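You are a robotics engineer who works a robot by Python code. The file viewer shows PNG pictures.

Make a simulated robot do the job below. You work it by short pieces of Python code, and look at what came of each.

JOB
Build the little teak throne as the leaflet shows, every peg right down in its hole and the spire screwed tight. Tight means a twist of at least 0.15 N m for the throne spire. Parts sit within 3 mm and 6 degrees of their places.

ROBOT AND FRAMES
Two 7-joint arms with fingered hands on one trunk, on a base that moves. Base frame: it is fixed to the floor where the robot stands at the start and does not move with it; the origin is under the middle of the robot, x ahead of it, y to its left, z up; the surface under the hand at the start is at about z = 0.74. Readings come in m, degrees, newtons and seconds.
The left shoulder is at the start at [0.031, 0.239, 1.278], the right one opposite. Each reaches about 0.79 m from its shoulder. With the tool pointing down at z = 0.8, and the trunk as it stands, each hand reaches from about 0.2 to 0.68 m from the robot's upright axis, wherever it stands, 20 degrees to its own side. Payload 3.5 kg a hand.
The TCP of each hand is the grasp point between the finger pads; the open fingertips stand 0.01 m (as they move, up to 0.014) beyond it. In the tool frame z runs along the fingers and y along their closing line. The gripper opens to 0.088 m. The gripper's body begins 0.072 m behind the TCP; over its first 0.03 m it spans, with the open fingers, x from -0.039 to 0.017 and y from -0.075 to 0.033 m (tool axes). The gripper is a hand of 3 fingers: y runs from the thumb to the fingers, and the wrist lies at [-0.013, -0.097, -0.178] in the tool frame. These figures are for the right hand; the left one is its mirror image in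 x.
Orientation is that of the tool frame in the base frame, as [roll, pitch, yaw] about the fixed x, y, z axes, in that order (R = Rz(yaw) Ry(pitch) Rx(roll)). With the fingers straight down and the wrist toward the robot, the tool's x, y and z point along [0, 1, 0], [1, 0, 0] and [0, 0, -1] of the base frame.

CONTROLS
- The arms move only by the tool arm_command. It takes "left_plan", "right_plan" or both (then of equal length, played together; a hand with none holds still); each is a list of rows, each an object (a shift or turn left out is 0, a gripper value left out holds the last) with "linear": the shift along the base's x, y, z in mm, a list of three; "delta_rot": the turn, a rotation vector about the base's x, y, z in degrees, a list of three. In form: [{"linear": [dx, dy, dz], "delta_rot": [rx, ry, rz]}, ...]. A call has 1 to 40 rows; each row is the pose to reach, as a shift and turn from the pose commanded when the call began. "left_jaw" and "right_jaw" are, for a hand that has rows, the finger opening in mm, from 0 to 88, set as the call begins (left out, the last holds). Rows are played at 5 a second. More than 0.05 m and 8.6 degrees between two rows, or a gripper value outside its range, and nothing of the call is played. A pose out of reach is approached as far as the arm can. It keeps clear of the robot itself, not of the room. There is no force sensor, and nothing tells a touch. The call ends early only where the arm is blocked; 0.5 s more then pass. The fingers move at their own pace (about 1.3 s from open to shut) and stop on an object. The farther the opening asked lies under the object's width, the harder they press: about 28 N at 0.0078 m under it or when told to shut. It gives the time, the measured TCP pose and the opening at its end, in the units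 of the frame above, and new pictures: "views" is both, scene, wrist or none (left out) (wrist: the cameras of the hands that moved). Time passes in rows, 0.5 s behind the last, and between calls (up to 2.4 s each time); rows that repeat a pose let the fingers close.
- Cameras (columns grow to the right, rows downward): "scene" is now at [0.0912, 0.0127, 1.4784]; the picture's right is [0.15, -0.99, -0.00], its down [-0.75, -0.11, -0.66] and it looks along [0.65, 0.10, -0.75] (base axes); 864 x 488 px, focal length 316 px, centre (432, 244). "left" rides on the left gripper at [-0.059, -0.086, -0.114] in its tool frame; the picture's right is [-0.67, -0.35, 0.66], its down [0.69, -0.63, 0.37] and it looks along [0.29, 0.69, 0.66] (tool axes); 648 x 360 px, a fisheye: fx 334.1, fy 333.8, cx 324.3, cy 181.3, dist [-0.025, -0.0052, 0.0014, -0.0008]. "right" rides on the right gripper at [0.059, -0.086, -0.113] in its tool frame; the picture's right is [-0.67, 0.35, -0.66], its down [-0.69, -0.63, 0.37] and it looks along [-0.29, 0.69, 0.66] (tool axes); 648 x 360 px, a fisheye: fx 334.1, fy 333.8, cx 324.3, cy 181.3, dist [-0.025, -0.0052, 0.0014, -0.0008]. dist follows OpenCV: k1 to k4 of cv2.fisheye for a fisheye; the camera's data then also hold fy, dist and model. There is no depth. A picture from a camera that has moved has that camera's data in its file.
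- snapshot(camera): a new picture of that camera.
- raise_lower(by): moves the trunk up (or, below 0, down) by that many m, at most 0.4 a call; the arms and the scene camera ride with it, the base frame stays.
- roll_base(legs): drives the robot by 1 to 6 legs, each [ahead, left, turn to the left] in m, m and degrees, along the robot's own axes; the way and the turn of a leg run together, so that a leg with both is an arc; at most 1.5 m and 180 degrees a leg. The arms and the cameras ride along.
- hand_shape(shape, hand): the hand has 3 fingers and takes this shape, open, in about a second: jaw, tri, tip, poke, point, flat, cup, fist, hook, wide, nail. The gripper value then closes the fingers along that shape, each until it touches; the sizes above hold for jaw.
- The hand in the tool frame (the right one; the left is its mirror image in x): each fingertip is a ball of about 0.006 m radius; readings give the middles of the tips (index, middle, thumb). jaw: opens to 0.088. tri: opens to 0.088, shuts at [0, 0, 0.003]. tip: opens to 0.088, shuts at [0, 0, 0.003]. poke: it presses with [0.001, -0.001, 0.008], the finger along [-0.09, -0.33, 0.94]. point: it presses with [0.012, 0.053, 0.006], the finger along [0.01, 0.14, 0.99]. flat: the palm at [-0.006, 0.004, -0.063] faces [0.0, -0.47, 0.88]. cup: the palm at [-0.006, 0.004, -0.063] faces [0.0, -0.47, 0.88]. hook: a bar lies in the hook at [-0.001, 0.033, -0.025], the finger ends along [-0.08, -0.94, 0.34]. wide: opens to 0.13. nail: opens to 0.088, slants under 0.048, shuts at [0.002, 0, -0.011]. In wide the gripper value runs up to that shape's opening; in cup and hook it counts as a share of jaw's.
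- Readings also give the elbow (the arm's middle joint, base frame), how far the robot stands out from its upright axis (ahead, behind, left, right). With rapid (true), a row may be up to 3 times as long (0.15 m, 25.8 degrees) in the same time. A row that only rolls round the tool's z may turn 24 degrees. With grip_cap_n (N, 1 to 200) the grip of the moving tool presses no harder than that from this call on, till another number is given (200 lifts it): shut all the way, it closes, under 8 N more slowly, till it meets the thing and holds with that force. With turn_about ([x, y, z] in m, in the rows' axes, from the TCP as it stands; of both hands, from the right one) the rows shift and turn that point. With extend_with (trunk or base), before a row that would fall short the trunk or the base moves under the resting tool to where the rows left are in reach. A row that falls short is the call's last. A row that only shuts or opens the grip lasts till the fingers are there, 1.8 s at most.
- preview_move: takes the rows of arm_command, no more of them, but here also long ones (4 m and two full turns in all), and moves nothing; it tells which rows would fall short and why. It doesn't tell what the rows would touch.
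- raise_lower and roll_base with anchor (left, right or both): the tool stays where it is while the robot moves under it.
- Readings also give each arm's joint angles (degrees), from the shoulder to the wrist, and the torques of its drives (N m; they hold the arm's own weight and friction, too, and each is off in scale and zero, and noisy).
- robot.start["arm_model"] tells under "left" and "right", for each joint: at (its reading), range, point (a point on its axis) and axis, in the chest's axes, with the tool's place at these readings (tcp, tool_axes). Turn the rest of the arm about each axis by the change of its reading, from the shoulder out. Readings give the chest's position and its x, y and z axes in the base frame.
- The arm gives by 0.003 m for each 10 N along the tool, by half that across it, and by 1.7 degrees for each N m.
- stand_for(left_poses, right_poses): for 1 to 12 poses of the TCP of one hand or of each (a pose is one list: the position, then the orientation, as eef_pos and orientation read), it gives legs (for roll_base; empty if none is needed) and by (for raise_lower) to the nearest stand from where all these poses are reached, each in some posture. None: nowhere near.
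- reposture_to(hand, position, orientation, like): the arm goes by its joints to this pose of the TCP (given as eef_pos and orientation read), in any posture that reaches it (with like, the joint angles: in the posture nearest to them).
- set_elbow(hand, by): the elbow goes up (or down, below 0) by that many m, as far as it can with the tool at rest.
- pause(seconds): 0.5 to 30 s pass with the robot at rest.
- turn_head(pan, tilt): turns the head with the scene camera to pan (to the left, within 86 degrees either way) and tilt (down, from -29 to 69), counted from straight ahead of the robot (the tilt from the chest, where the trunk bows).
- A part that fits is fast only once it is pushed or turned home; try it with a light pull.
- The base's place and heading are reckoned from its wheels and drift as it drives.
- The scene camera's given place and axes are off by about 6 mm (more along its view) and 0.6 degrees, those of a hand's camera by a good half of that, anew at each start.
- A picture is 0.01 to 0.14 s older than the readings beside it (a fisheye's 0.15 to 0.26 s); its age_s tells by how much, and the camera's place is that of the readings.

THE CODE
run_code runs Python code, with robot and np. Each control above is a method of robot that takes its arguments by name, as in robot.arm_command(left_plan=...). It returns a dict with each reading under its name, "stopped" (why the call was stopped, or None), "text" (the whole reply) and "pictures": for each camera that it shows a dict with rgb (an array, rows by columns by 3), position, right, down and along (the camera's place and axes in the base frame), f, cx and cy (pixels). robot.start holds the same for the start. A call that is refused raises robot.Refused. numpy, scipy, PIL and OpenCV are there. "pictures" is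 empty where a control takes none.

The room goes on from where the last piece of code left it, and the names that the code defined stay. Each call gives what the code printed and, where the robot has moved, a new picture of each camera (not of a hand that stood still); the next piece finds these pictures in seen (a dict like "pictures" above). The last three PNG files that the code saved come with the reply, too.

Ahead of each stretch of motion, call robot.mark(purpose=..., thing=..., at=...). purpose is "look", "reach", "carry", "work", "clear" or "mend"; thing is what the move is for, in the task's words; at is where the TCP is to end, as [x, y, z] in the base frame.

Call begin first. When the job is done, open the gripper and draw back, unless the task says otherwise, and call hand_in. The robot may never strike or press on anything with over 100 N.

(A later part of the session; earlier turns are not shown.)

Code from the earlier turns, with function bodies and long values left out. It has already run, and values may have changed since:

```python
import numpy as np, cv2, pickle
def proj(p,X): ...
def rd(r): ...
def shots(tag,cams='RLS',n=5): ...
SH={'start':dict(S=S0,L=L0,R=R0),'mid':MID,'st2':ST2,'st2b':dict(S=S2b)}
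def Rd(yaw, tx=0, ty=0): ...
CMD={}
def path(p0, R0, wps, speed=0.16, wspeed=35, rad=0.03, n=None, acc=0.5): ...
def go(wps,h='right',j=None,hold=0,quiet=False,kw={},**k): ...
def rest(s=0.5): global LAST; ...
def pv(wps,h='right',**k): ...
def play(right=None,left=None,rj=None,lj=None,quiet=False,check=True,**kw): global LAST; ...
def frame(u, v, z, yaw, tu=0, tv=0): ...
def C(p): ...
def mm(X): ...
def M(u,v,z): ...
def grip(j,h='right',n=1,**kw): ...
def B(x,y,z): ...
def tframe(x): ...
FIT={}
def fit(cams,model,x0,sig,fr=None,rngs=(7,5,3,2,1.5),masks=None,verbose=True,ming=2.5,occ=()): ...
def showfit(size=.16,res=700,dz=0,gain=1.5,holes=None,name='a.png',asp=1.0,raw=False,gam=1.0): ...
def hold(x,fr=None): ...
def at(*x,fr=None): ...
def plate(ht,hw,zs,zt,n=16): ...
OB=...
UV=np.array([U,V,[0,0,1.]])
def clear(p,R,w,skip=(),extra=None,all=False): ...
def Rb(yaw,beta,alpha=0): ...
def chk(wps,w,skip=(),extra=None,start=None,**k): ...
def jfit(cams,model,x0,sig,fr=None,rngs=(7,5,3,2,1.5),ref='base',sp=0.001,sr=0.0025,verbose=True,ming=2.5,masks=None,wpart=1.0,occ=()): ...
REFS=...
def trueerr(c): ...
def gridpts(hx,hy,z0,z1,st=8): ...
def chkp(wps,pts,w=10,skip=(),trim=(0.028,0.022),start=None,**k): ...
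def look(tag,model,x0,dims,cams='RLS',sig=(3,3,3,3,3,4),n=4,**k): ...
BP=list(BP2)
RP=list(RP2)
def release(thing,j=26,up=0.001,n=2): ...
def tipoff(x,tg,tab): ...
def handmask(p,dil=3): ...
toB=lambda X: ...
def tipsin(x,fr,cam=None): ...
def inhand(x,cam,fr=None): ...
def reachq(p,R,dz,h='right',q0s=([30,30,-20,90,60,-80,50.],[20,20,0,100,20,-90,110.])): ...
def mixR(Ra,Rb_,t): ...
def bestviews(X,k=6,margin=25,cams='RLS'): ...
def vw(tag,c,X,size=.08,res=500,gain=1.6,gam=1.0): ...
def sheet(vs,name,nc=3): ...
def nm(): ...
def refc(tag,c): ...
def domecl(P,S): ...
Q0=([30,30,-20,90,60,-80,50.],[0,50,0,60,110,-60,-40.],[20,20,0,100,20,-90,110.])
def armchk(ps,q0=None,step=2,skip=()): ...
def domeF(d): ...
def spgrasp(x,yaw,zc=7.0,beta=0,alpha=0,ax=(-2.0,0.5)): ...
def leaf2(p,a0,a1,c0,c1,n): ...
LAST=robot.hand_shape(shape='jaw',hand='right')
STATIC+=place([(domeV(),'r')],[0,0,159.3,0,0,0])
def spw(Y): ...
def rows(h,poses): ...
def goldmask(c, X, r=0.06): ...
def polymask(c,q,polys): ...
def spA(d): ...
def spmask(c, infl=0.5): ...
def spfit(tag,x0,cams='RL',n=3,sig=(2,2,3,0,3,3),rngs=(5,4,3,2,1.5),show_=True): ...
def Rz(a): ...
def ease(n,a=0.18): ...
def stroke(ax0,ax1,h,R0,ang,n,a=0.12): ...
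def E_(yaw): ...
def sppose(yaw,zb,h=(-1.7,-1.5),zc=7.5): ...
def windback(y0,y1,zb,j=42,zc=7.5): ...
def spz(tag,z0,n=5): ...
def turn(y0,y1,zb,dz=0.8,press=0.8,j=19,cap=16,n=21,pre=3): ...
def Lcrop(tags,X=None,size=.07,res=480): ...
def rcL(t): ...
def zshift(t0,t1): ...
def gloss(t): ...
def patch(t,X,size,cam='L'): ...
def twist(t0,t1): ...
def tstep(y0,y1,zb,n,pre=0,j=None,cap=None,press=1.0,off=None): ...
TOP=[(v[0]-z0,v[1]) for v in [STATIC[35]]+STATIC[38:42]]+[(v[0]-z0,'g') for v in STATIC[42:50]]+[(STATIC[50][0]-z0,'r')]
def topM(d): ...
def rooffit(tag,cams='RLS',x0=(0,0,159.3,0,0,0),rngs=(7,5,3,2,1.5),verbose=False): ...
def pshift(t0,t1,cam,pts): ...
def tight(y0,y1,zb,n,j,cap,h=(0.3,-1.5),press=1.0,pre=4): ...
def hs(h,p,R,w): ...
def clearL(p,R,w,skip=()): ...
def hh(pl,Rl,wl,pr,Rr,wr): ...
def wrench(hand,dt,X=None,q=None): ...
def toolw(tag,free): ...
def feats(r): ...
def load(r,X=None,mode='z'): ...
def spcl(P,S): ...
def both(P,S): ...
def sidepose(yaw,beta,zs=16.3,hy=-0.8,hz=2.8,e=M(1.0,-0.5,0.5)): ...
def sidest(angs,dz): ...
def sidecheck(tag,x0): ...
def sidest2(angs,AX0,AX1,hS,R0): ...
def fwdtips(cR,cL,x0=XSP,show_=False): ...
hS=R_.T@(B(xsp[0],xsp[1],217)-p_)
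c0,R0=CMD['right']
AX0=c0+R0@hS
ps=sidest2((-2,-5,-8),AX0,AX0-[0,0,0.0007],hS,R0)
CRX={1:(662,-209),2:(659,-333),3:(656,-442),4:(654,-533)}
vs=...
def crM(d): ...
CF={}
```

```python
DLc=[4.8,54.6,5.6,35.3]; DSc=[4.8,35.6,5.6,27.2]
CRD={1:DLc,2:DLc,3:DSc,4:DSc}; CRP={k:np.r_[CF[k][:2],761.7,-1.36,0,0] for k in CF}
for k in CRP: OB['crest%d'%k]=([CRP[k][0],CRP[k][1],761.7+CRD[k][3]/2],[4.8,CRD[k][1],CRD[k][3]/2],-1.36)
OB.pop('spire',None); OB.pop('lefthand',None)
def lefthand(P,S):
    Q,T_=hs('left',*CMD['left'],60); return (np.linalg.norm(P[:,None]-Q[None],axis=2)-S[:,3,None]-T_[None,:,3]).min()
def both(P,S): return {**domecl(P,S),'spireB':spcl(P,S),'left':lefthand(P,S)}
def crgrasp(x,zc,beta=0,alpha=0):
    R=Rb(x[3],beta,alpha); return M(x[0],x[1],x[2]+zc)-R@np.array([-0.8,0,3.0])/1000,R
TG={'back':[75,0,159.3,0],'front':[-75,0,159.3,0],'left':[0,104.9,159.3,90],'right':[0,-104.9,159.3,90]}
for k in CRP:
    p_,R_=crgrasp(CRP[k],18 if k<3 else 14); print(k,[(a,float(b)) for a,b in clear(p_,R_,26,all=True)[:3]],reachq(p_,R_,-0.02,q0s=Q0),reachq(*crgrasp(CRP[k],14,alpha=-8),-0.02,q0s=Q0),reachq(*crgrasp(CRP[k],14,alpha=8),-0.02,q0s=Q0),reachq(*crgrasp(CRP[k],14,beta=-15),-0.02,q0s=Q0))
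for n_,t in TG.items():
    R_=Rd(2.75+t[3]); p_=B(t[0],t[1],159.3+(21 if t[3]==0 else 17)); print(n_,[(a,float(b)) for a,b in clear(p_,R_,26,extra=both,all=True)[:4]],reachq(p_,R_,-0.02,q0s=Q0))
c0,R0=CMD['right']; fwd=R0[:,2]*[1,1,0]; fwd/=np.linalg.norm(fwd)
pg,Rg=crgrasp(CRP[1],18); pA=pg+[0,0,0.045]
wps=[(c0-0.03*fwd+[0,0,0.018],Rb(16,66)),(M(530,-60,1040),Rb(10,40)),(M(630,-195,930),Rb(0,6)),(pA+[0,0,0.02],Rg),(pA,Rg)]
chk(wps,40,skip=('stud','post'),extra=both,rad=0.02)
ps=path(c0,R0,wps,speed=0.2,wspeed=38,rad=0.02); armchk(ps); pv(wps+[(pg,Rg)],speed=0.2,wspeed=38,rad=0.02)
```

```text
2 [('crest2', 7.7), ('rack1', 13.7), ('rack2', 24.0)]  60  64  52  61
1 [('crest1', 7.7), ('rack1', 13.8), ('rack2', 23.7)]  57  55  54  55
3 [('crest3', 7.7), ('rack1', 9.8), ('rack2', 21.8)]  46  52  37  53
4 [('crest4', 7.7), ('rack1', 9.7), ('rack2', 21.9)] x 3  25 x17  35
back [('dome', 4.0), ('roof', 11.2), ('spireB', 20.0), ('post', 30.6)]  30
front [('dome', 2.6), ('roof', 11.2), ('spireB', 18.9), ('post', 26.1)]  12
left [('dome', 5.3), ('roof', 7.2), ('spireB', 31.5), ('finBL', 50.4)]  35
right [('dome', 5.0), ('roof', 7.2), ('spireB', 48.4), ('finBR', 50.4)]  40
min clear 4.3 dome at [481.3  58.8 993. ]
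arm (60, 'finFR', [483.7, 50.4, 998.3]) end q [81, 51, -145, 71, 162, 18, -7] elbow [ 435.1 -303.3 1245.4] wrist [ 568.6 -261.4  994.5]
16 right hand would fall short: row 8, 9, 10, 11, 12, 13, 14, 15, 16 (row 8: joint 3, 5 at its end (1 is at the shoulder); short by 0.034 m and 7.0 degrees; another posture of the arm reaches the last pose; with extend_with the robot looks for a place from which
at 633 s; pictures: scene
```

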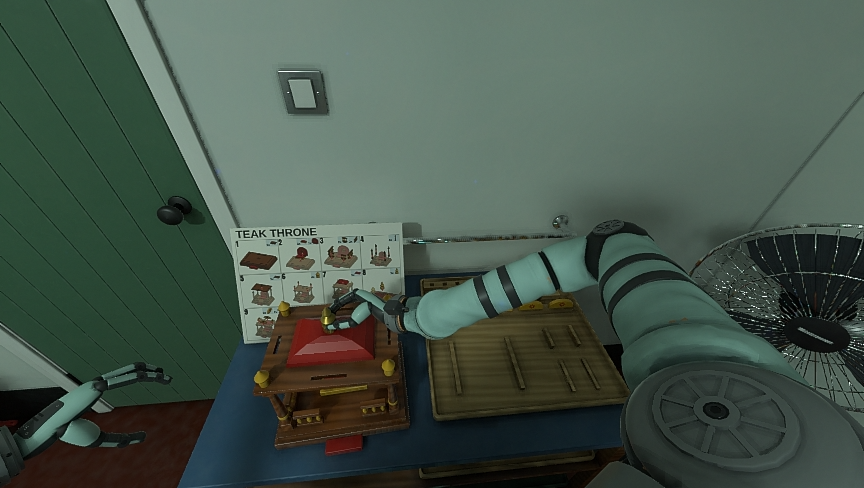

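```python
for y1,y2 in ((30,40),(36,45),(40,30)):
    wps=[(c0-0.012*fwd+[0,0,0.008],Rb(y1,70)),(c0-0.04*fwd+[0,0,0.03],Rb(y2,60)),(M(540,-70,1030),Rb(y2*0.7,32)),(M(630,-195,930),Rb(4,6)),(pA+[0,0,0.02],Rg),(pA,Rg)]
    print(y1,y2); chk(wps,40,skip=('stud','post'),extra=both,rad=0.02)
    ps=path(c0,R0,wps,speed=0.2,wspeed=38,rad=0.02); armchk(ps); pv(wps+[(pg,Rg)],speed=0.2,wspeed=38,rad=0.02)
```

```text
30 40
min clear 4.0 dome at [481.1  59.4 992.7]
arm (52, 'finFR', [481.5, 58.0, 993.6]) end q [72, 57, -117, 74, 47, -35, 118] elbow [ 425.5 -338.2 1225.6] wrist [ 565.8 -218.2 1005.5]
19 every row is in reach
36 45
min clear 3.9 dome at [481.1  59.4 992.6]
arm (51, 'finFR', [481.4, 58.5, 993.3]) end q [75, 56, -122, 74, 46, -33, 121] elbow [ 428.7 -329.2 1232.3] wrist [ 565.8 -218.2 1005.5]
20 every row is in reach
40 30
min clear 3.7 spireB at [ 484.8   46.6 1001.8]
arm (51, 'finFR', [481.3, 58.7, 993.2]) end q [81, 51, -145, 71, 162, 18, -7] elbow [ 435.1 -303.3 1245.4] wrist [ 568.6 -261.4  994.5]
20 every row is in reach
at 633 s; pictures: scene
```

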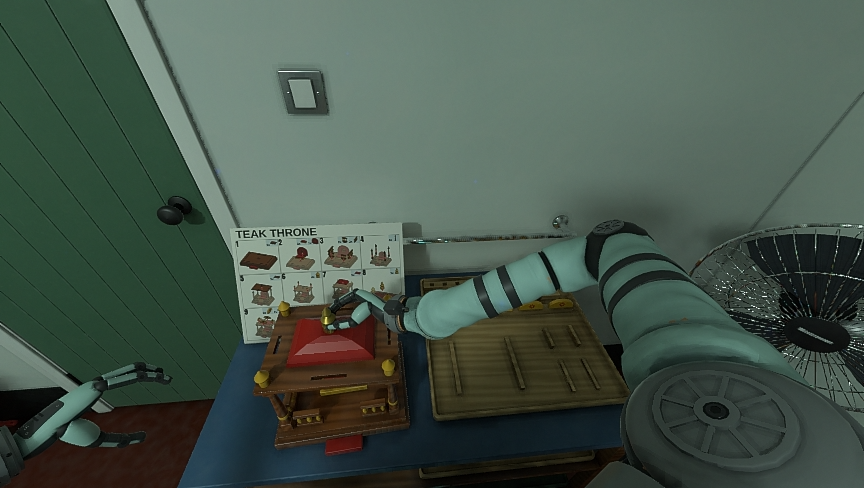

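```python
y1,y2=36,45
release('spire',j=46,up=0.002,n=3)
c1=CMD['right'][0]
wps=[(c0-0.010*fwd+[0,0,0.007],Rb(y1,70)),(c0-0.04*fwd+[0,0,0.03],Rb(y2,60)),(M(540,-70,1030),Rb(y2*0.7,32)),(M(630,-195,930),Rb(4,6)),(pA+[0,0,0.02],Rg),(pA,Rg)]
robot.mark(purpose="reach",thing="long crest",at=pg.tolist())
go(wps,speed=0.2,wspeed=38,rad=0.02); rest()
o=shots('c1_pre','RLS',4); cR=C(o['R']); e=trueerr(cR)
xc=fit([cR],crM,np.r_[CRP[1],DLc],[3,3,1,1,0.01,1,0,0,0,0],fr=tframe,rngs=(7,5,3,2,1.5),ming=2); showfit(.16,700,15,name=nm(),gain=1.6)
xr=rooffit('c1_pre','LS',verbose=True); showfit(.36,900,-50,name=nm(),gain=1.6); print(gloss('c1_pre'))
```

```text
right at [ 663.2 -208.1  828.2] err uvz [ 0.2 -0.2  0.5] rot [-0.2  0.3 -0.1] w 0.0461 q [39, 57, -57, 75, 47, -56, 86] elb [ 0.373 -0.393  1.128]
true tcp - cmd [1.  0.  0.2] [ 0.08  0.28 -0.09]
fit [662.72, -209.65, 761.78, -1.5, 0.0, 0.11, 4.8, 54.6, 5.6, 35.3] 
 sd [0.39, 0.18, 0.84, 0.13, 0.01, 0.32, 0.0, 0.0, 0.0, 0.0] [(142, 0.07)]
fit [0.97, -0.94, 159.22, -0.86, -0.2, 0.01, 0.0] 
 sd [0.34, 0.33, 0.35, 0.09, 0.11, 0.1, 0.0]
   left [ 0.9  1.9 -1.  -3.9 -3.9 -2.3] (544, 0.27) [(124, 0.2), (239, 0.16)]
   scene [ 0.5 -0.8 -0.8 -0.5 -1.1 -2.6] (508, 0.22) [(72, 0.47), (58, 0.32)]
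c1_pre roof [  0.97  -0.94 159.22  -0.86  -0.2    0.01] sd [0.34 0.33 0.35 0.09 0.11 0.1 ]
(np.float64(33.07), np.float64(15.96))
at 640 s; pictures: scene, right, zz143.png, zz144.png
```

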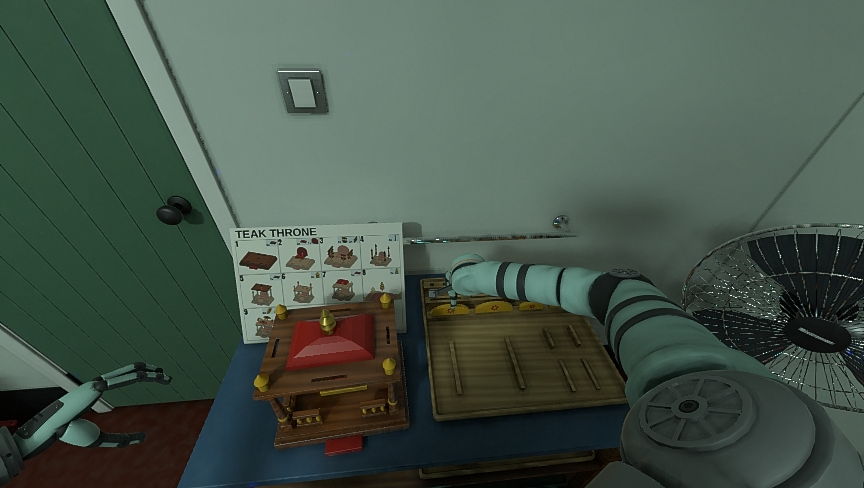

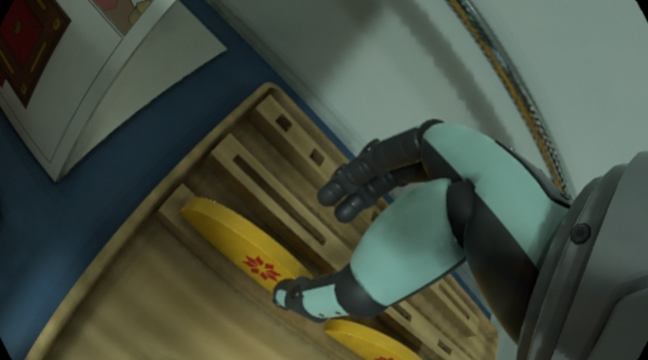

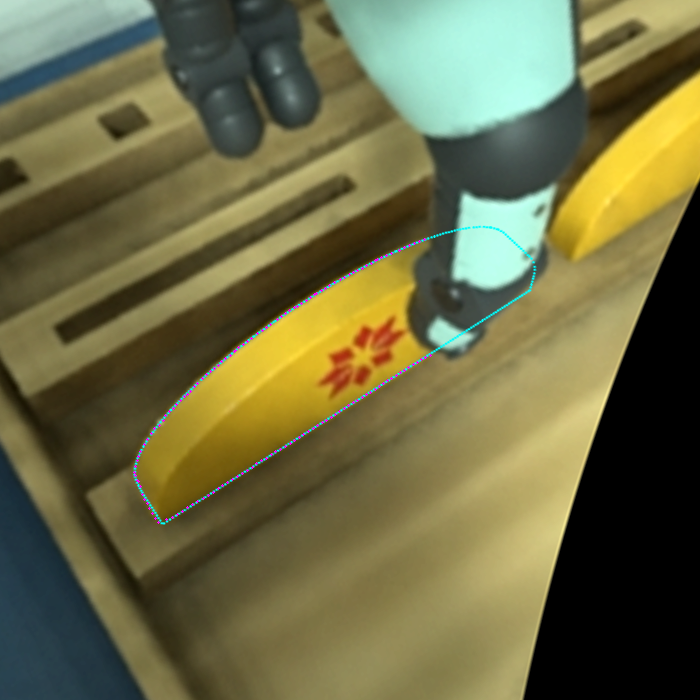

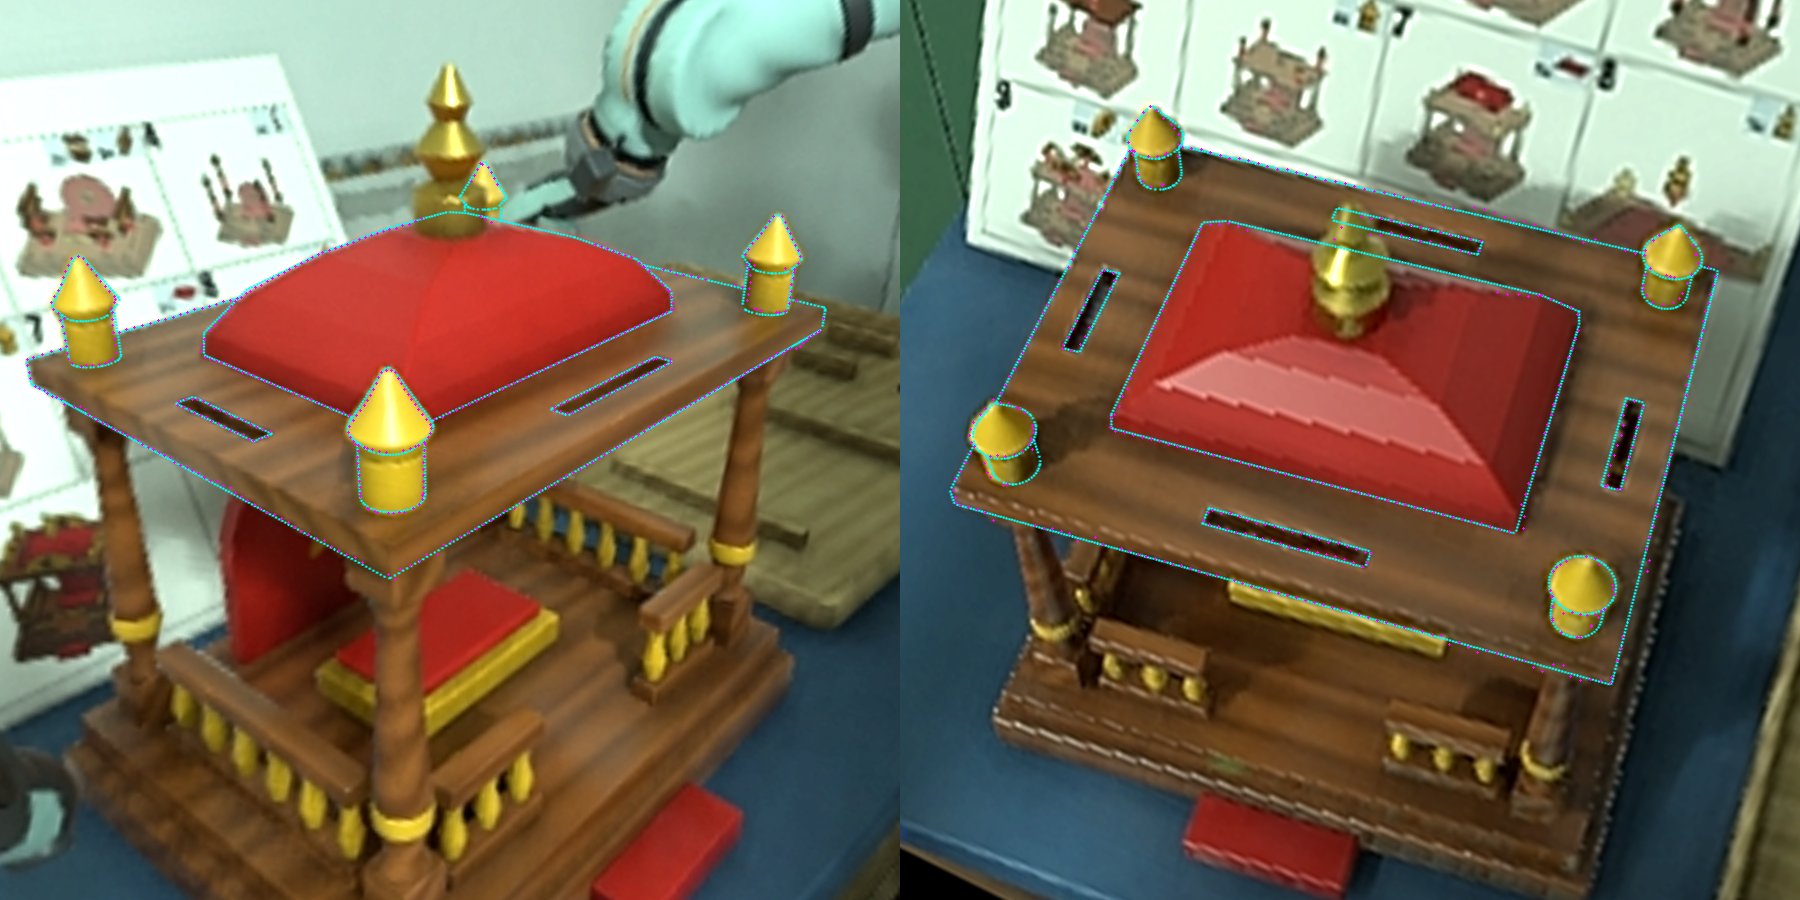

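```python
import inspect
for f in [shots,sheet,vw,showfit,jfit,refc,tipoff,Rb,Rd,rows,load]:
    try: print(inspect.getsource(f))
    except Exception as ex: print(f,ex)
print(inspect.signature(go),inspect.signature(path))
print(REFS.keys())
from PIL import Image
ims=[robot.snapshot(camera=c)['pictures'][c]['rgb'] for c in ('scene','right','left')]
W=1296
a=np.zeros((488+360,W,3),np.uint8); a[:488,:864]=ims[0]; a[488:,:648]=ims[1]; a[488:,648:]=ims[2]
Image.fromarray(a).save(nm())
```

```text
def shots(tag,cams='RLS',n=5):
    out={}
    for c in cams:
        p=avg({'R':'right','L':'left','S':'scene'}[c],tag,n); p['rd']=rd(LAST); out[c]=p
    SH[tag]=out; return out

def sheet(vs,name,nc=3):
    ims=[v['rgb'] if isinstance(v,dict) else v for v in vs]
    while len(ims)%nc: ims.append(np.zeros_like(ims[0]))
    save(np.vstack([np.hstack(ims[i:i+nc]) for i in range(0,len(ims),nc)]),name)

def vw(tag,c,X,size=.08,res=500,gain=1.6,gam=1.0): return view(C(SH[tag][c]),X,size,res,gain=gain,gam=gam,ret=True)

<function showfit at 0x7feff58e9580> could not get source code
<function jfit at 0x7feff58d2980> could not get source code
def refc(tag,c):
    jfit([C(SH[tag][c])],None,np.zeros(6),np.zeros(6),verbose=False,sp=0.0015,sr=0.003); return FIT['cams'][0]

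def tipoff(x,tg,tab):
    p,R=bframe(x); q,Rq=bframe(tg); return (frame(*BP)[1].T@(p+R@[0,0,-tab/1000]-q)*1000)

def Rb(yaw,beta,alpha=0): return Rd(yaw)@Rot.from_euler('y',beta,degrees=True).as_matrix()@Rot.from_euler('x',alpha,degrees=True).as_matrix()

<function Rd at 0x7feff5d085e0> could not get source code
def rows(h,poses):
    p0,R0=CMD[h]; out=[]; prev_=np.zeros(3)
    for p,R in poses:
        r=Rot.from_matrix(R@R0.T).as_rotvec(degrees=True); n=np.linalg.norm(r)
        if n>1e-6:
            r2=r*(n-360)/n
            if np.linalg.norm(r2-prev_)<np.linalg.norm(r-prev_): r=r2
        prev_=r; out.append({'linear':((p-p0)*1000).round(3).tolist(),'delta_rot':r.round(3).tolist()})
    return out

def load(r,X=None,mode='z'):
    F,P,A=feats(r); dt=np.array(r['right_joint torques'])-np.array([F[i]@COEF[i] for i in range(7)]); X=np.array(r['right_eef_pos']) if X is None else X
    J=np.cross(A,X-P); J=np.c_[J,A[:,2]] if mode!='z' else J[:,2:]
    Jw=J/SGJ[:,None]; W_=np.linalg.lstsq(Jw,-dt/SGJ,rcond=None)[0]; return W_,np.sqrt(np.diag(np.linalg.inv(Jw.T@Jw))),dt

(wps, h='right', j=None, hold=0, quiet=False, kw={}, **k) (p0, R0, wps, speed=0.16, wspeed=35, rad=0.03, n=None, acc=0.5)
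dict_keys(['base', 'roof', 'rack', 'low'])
at 640 s; pictures: zz145.png
```

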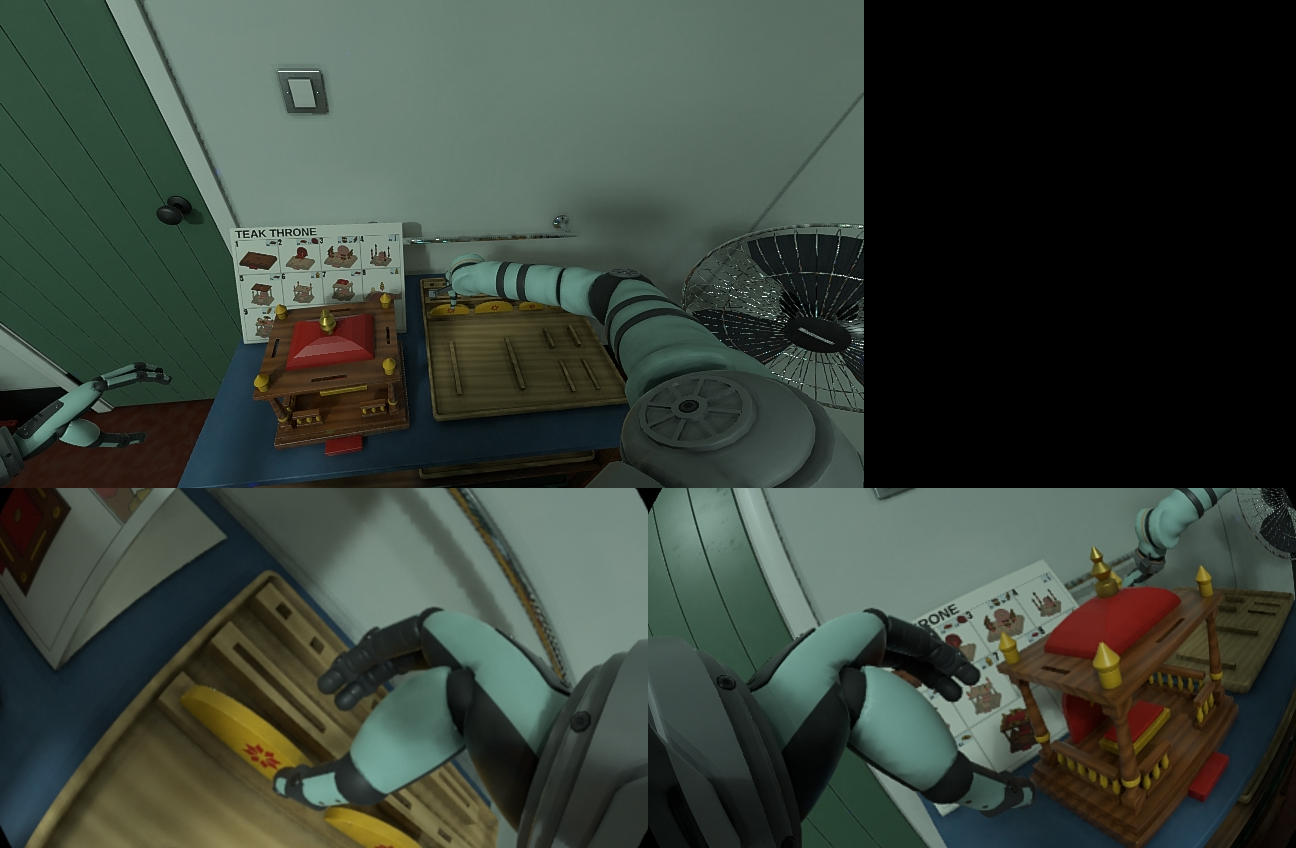

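```python
pg,Rg=crgrasp(xc,18); print(mm(pg), mm(CMD['right'][0]))
for w in (46,36,26): print(w,clear(pg,Rg,w,skip=('crest1',),all=True))
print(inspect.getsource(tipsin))
print({k:OB[k] for k in ('crest1','rack1','rack2','rack3')})
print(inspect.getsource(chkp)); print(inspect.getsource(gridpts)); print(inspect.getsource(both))
print(len(STATIC), type(REFS['roof']), len(REFS['roof']), len(REFS['low']), len(TOP))
```

```text
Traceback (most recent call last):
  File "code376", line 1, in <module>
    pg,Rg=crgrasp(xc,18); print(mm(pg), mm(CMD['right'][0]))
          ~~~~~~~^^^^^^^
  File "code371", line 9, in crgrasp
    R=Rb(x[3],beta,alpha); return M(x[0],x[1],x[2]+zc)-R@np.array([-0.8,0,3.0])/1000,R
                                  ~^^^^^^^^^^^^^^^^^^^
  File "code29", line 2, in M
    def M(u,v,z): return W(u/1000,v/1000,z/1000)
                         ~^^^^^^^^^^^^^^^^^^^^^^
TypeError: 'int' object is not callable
at 640 s; pictures: none, as the robot has not moved
```

```python
print(UV); 
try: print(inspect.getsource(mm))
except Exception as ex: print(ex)
def W(u,v,z): return UV.T@np.array([u,v,z],float)
print(mm(M(663,-208,827.7)), M(663,-208,827.7), CMD['right'][0])
pg,Rg=crgrasp(xc,18); print(mm(pg), mm(CMD['right'][0]))
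for w in (46,36,26): print(w,clear(pg,Rg,w,skip=('crest1',),all=True))
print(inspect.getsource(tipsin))
print({k:OB[k] for k in ('crest1','rack1','rack2','rack3')})
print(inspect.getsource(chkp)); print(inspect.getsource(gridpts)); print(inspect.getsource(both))
print(len(STATIC), type(REFS['roof']), len(REFS['roof']), len(REFS['low']), len(TOP))
```

```text
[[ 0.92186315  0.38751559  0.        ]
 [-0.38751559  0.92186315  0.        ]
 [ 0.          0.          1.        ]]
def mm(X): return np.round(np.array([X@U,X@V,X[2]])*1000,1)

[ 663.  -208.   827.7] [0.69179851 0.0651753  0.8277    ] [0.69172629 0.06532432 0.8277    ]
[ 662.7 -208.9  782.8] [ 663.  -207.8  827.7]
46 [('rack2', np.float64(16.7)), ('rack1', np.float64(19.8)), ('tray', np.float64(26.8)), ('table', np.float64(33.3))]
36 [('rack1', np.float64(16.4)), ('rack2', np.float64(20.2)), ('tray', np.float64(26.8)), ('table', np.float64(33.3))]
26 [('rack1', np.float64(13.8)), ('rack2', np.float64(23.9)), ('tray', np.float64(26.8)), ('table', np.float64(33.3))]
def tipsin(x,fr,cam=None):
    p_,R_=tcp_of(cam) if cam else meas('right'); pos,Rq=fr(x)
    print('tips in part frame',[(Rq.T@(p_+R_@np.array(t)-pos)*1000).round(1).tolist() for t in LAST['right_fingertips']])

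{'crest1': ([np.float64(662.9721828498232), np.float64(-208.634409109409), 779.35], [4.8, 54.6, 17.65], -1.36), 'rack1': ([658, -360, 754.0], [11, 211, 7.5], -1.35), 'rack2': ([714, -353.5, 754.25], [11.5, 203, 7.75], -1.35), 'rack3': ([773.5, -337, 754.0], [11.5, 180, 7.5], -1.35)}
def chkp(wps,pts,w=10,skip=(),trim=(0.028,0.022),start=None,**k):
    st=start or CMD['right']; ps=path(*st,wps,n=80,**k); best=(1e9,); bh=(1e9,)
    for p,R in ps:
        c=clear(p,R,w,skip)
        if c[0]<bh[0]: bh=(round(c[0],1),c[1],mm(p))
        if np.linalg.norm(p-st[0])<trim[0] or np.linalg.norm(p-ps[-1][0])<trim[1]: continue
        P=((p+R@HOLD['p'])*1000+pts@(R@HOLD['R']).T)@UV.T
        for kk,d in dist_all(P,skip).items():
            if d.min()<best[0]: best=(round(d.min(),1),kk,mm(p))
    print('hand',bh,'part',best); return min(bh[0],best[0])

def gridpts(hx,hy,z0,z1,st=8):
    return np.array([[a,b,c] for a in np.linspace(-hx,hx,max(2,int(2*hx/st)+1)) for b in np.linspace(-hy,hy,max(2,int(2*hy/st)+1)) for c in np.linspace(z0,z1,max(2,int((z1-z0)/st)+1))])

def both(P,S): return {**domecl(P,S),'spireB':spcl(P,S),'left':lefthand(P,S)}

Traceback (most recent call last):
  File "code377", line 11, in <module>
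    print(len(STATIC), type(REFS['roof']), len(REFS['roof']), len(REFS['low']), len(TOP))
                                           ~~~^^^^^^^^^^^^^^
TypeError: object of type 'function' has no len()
at 640 s; pictures: none, as the robot has not moved
```

```python
pg,Rg=crgrasp(xc,18); pg=pg-e
robot.mark(purpose="reach",thing="long crest",at=pg.tolist())
go([(pg,Rg)],j=26,speed=0.09)
grip(0,grip_cap_n=200)
print(LAST['right_gripper'] if 'right_gripper' in LAST else [ (k,LAST[k]) for k in LAST if 'open' in k])
x1=look('c1g',crM,xc[:6],DLc,cams='RS',fr=tframe,ref='rack',sig=(2,2,1,2,2,2)) if False else None
```

```text
'roof':lambda:[('holes',roof_edges(G),frame(*RP),'')]}

right at [ 663.7 -209.8  783. ] err uvz [ 1.9 -0.9  0.5] rot [-0.1  0.4  0.1] w 0.0246 q [38, 51, -58, 66, 42, -49, 83] elb [ 0.366 -0.374  1.103]
right at [ 664.1 -210.   783.4] err uvz [ 2.4 -1.1  0.9] rot [-0.1  0.4  0.1] w 0.0039 q [38, 51, -58, 66, 42, -49, 83] elb [ 0.368 -0.373  1.101]
[]
at 643 s; pictures: scene, right
```

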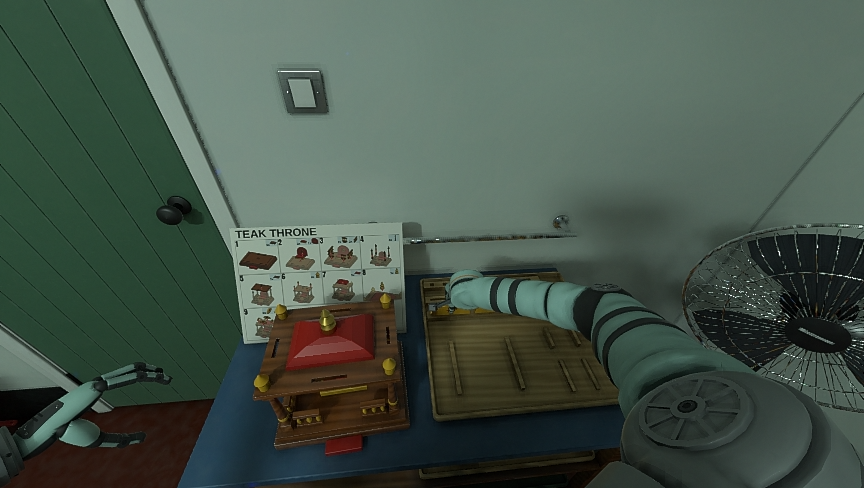

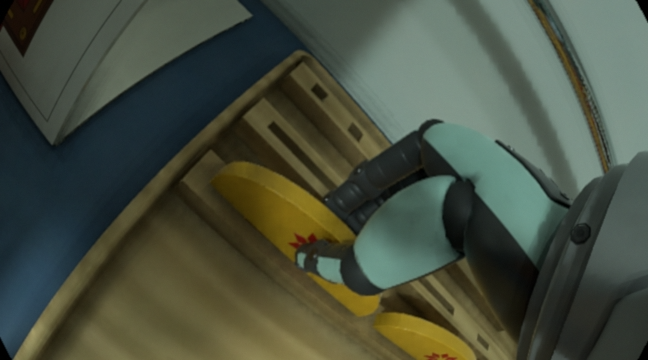

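```python
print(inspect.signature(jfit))
x1=look('c1g',crM,xc[:6],DLc,cams='R',fr=tframe,ref='rack',sig=(2,2,1,2,2,2),rngs=(4,3,2,1.5)); print(x1.round(2))
showfit(0.13,700,0.015,name=nm())
print(inhand(x1,FIT['cams'][0],tframe)); tipsin(x1,tframe,FIT['cams'][0]); trueerr(FIT['cams'][0]); print(load(rd(LAST),mode='T')[0].round(2))
```

```text
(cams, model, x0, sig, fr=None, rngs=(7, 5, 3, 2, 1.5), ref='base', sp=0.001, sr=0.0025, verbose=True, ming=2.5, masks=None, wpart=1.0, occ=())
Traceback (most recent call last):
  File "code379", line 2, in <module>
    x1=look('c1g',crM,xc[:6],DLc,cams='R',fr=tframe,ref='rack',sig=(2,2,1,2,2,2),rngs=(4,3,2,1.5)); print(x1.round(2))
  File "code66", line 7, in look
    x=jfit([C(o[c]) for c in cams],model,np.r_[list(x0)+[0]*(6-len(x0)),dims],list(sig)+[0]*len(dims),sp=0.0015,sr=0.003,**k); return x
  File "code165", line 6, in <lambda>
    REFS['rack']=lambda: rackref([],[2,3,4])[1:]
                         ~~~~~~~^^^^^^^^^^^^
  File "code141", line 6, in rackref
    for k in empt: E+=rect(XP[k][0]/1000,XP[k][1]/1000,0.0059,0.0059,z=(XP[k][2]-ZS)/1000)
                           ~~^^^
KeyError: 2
at 643 s; pictures: scene
```

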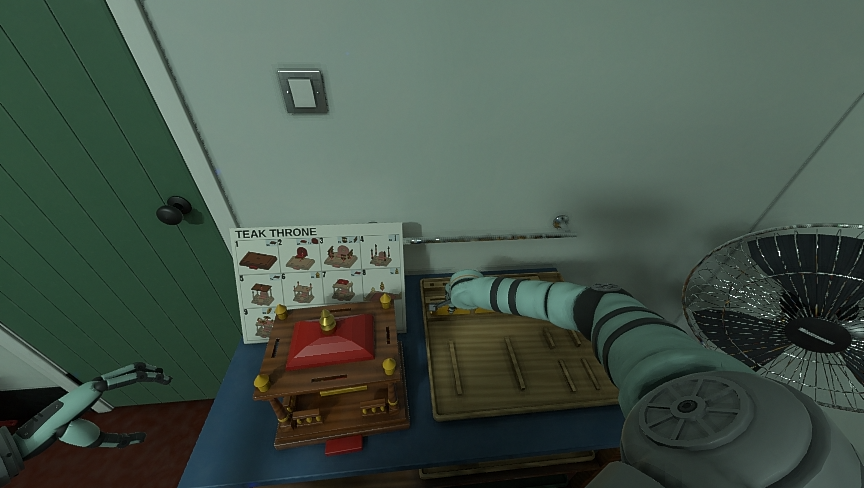

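```python
import linecache
cR=C(SH['c1g']['R']); trueerr(cR)
x1=fit([cR],crM,np.r_[xc[:6],DLc],[2,2,1,2,2,2,0,0,0,0],fr=tframe,rngs=(5,3,2,1.5),ming=2); showfit(.14,700,15,name=nm(),gain=1.6); print(x1.round(2))
print(inhand(x1,cR,tframe)); tipsin(x1,tframe,cR); print(load(rd(LAST),mode='T')[0].round(2))
```

```text
true tcp - cmd [ 1.2 -0.9  0.5] [0.17 0.25 0.13]
fit [661.59, -210.19, 763.29, -2.64, 0.06, 2.56, 4.8, 54.6, 5.6, 35.3] 
 sd [0.32, 0.14, 0.54, 0.48, 0.75, 0.38, 0.0, 0.0, 0.0, 0.0] [(183, 0.11)]
[ 661.59 -210.19  763.29   -2.64    0.06    2.56    4.8    54.6     5.6    35.3 ]
(array([-0.5, -1.3, 19.8]), array([ 2.3 , -0.07,  1.27]))
tips in part frame [[8.2, 5.6, 17.4], [8.7, -10.4, 16.7], [-7.3, 0.2, 17.4]]
[ 0.94  0.6  -0.48  0.02]
at 643 s; pictures: zz146.png
```

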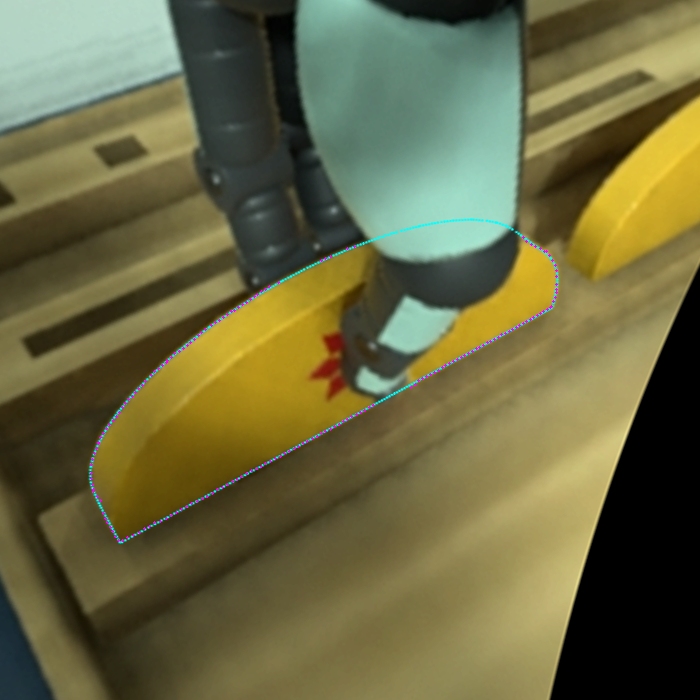

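```python
xh=xc[:6].copy(); xh[:]=x1[:6]; hold(xh,tframe)
OB.pop('crest1',None)
for nme in TG:
    p,R=at(*TG[nme]); print(nme,mm(p),[clear(p,R,w,extra=both,all=True,skip=('roof',)) for w in (8,18)])
print([OB[k] for k in ('finBR','finBL','post','stud')])
```

```text
part in tool [-1.3 -0.1 19.3] [2.6 0.1 1.1]
back [552.8  67.6 957.1] [[('dome', np.float64(6.8)), ('spireB', np.float64(19.2)), ('stud', np.float64(30.4)), ('post', np.float64(32.9))], [('dome', np.float64(3.9)), ('spireB', np.float64(19.2)), ('stud', np.float64(28.7)), ('post', np.float64(30.4))]]
front [403.   60.4 957.1] [[('dome', np.float64(8.7)), ('spireB', np.float64(26.2)), ('post', np.float64(32.8)), ('stud', np.float64(34.7))], [('dome', np.float64(5.1)), ('spireB', np.float64(23.2)), ('post', np.float64(30.0)), ('stud', np.float64(31.7))]]
left [472.4 166.7 957.1] [[('dome', np.float64(12.5)), ('spireB', np.float64(27.7)), ('finFL', np.float64(49.9)), ('finBL', np.float64(50.3))], [('dome', np.float64(8.8)), ('spireB', np.float64(27.7)), ('finFL', np.float64(50.8)), ('finBL', np.float64(51.3))]]
right [482.4 -42.9 957.1] [[('dome', np.float64(13.8)), ('finFR', np.float64(49.9)), ('finBR', np.float64(50.4)), ('spireB', np.float64(55.7))], [('dome', np.float64(10.2)), ('finFR', np.float64(50.8)), ('finBR', np.float64(51.3)), ('spireB', np.float64(52.7))]]
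[([np.float64(558.7), np.float64(-38.5), 956.7], [10, 10, 18.5], np.float64(2.750040680256625)), ([np.float64(548.6), np.float64(171.1), 956.7], [10, 10, 18.5], np.float64(2.750040680256625)), ([np.float64(478.7), np.float64(62.7), 956.2], [7.5, 7.5, 18.0], np.float64(2.750040680256625)), ([np.float64(478.7), np.float64(62.7), 981.7], [4, 4, 7.5], np.float64(2.750040680256625))]
at 643 s; pictures: none, as the robot has not moved
```

```python
c0,R0=CMD['right']; tg=TG['back']; ph,Rh=at(tg[0],tg[1],tg[2]+24,tg[3])
wps=[(c0+[0,0,0.035],R0),(M(630,-195,900),R0),(M(580,-130,1030),mixR(R0,Rh,0.5)),(M(556,20,1035),Rh),(ph+[0,0,0.025],Rh),(ph,Rh)]
pts=np.vstack([gridpts(4.8,54.6,0,12),gridpts(4.8,35,12,35),gridpts(3.2,30,-10,0)])
chk(wps,8,extra=both,skip=('roof',),rad=0.03); chkp(wps,pts,8,rad=0.03); pv(wps,speed=0.18,rad=0.03); armchk(path(c0,R0,wps,speed=0.18,rad=0.03))
```

```text
min clear 12.5 rack1 at [ 661.7 -208.9  783.5]
hand (np.float64(12.1), 'rack1', array([ 661.7, -208.9,  783.1])) part (np.float64(15.4), 'crest2', array([ 659.3, -207.8,  813.9]))
16 every row is in reach
arm (111, 'roof', [661.7, -208.9, 792.9]) end q [64, 35, -63, 91, 64, -106, 120] elbow [ 420.1 -237.6 1161.2] wrist [ 449.2   48.2 1154.4]
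at 643 s; pictures: scene
```

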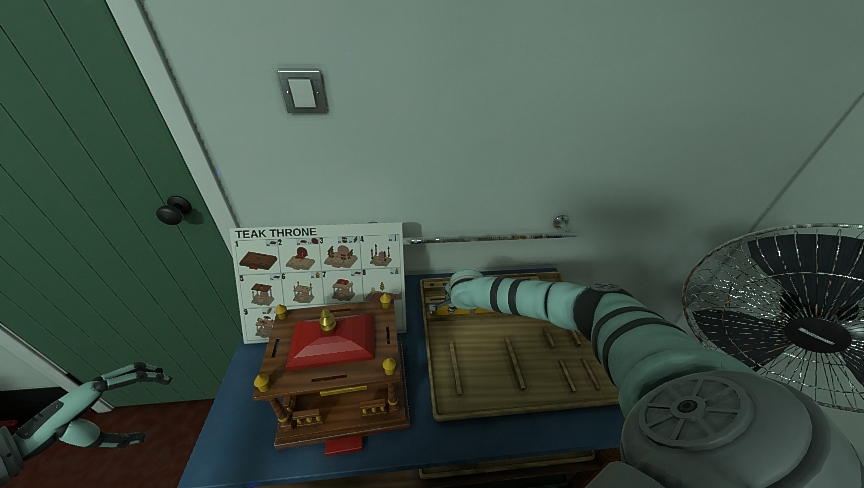

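```python
robot.mark(purpose="carry",thing="long crest",at=at(*tg)[0].tolist())
go(wps,speed=0.18,rad=0.03,acc=0.3); rest()
o=shots('c1_h','RLS',4)
X=B(75,0,175)
sheet([vw('c1_h',c,X,.2,640) for c in 'RLS'],nm(),3)
```

```text
right at [554.6  67.7 982.1] err uvz [1.8 0.1 1. ] rot [-0.4  0.2  0. ] w 0.0036 q [64, 35, -62, 92, 65, -108, 120] elb [ 0.421 -0.234  1.159]
at 648 s; pictures: scene, right, zz147.png
```

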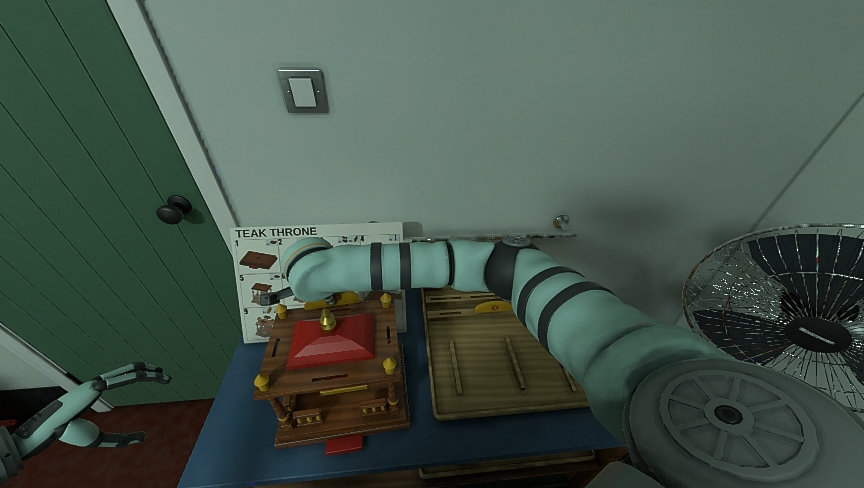

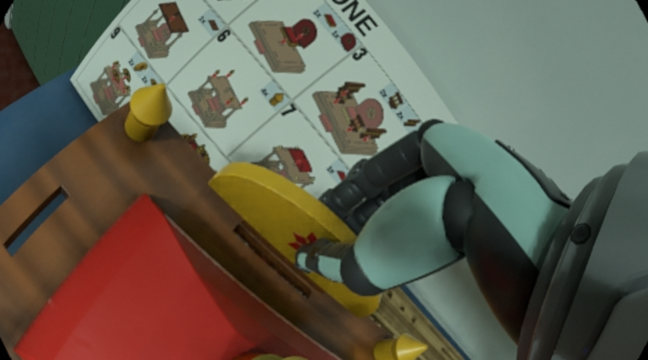

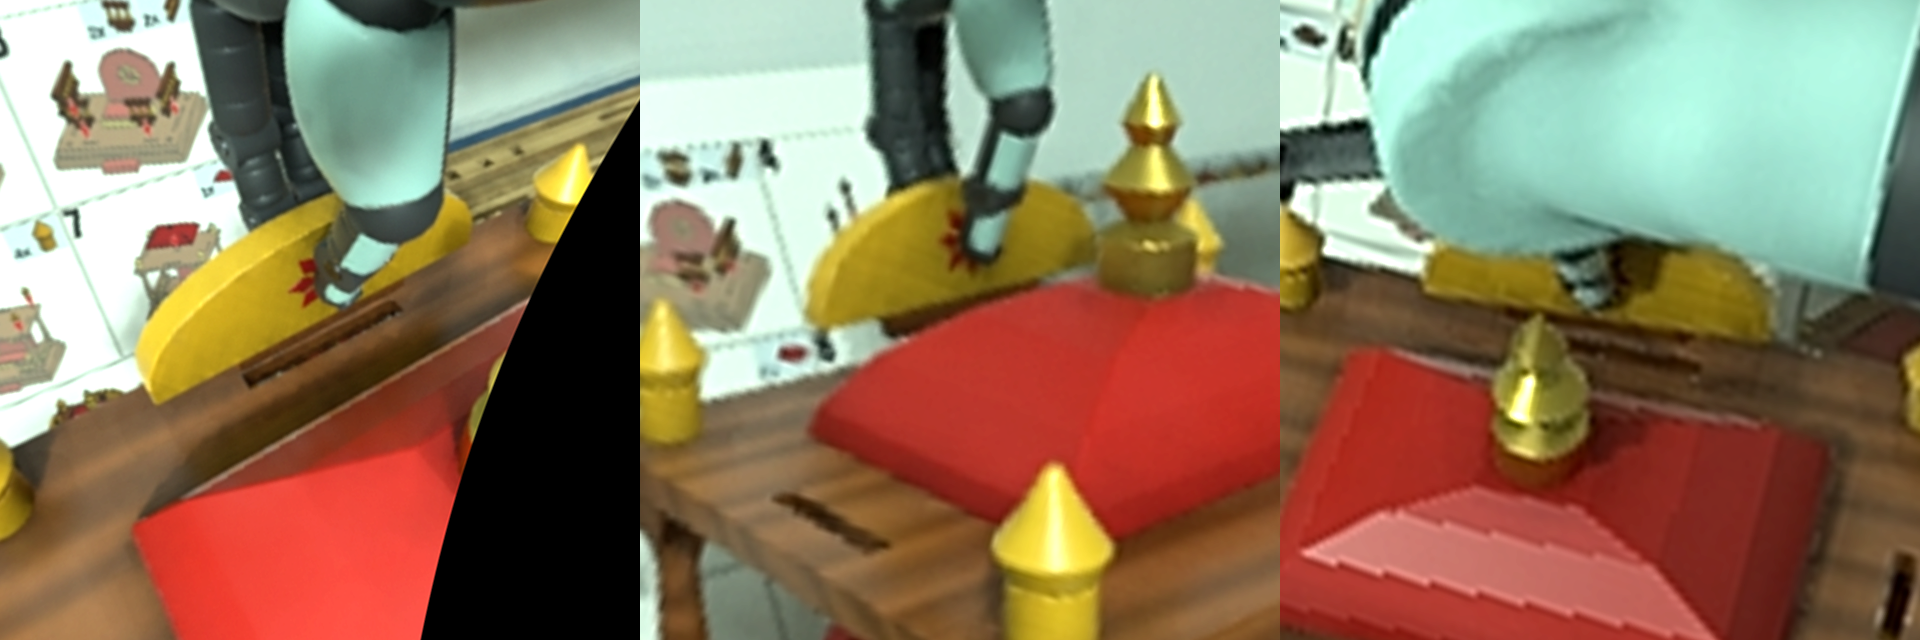

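```python
print(RP,BP, toB(frame(*RP)[0]), len(TOP))
xr=rooffit('c1_h','RLS',verbose=True); showfit(.36,900,-50,name=nm(),gain=1.6)
xr2=rooffit('c1_h','LS'); 
for k in ('code338','code339'): pass
import re
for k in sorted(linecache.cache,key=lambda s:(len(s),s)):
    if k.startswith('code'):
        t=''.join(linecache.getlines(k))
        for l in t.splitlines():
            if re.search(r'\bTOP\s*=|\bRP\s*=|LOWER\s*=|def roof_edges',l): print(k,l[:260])
```

```text
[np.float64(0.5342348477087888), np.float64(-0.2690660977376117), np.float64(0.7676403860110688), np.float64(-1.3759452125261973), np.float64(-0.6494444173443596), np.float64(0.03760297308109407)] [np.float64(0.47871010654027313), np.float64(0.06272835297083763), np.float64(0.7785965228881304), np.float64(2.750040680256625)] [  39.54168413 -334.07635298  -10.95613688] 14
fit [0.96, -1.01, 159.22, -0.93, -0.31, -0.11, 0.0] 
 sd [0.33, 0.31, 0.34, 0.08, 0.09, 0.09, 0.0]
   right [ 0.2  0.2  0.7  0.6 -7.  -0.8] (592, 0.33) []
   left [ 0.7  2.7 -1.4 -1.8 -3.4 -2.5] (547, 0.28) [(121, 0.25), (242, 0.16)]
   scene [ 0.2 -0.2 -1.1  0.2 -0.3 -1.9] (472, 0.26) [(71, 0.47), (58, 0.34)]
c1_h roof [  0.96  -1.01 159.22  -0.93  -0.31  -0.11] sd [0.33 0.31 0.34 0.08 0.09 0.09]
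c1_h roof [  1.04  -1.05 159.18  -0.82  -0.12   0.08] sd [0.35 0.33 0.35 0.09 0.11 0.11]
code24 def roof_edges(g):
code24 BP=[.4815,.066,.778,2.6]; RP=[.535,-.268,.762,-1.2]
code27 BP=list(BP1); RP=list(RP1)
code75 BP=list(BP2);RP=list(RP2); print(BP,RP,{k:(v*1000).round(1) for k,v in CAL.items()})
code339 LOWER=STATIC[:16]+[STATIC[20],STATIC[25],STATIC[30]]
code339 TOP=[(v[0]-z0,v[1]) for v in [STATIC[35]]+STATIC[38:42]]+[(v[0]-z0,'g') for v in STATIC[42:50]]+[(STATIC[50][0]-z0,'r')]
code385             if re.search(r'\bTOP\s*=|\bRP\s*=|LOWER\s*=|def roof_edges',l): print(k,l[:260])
at 648 s; pictures: none, as the robot has not moved
```

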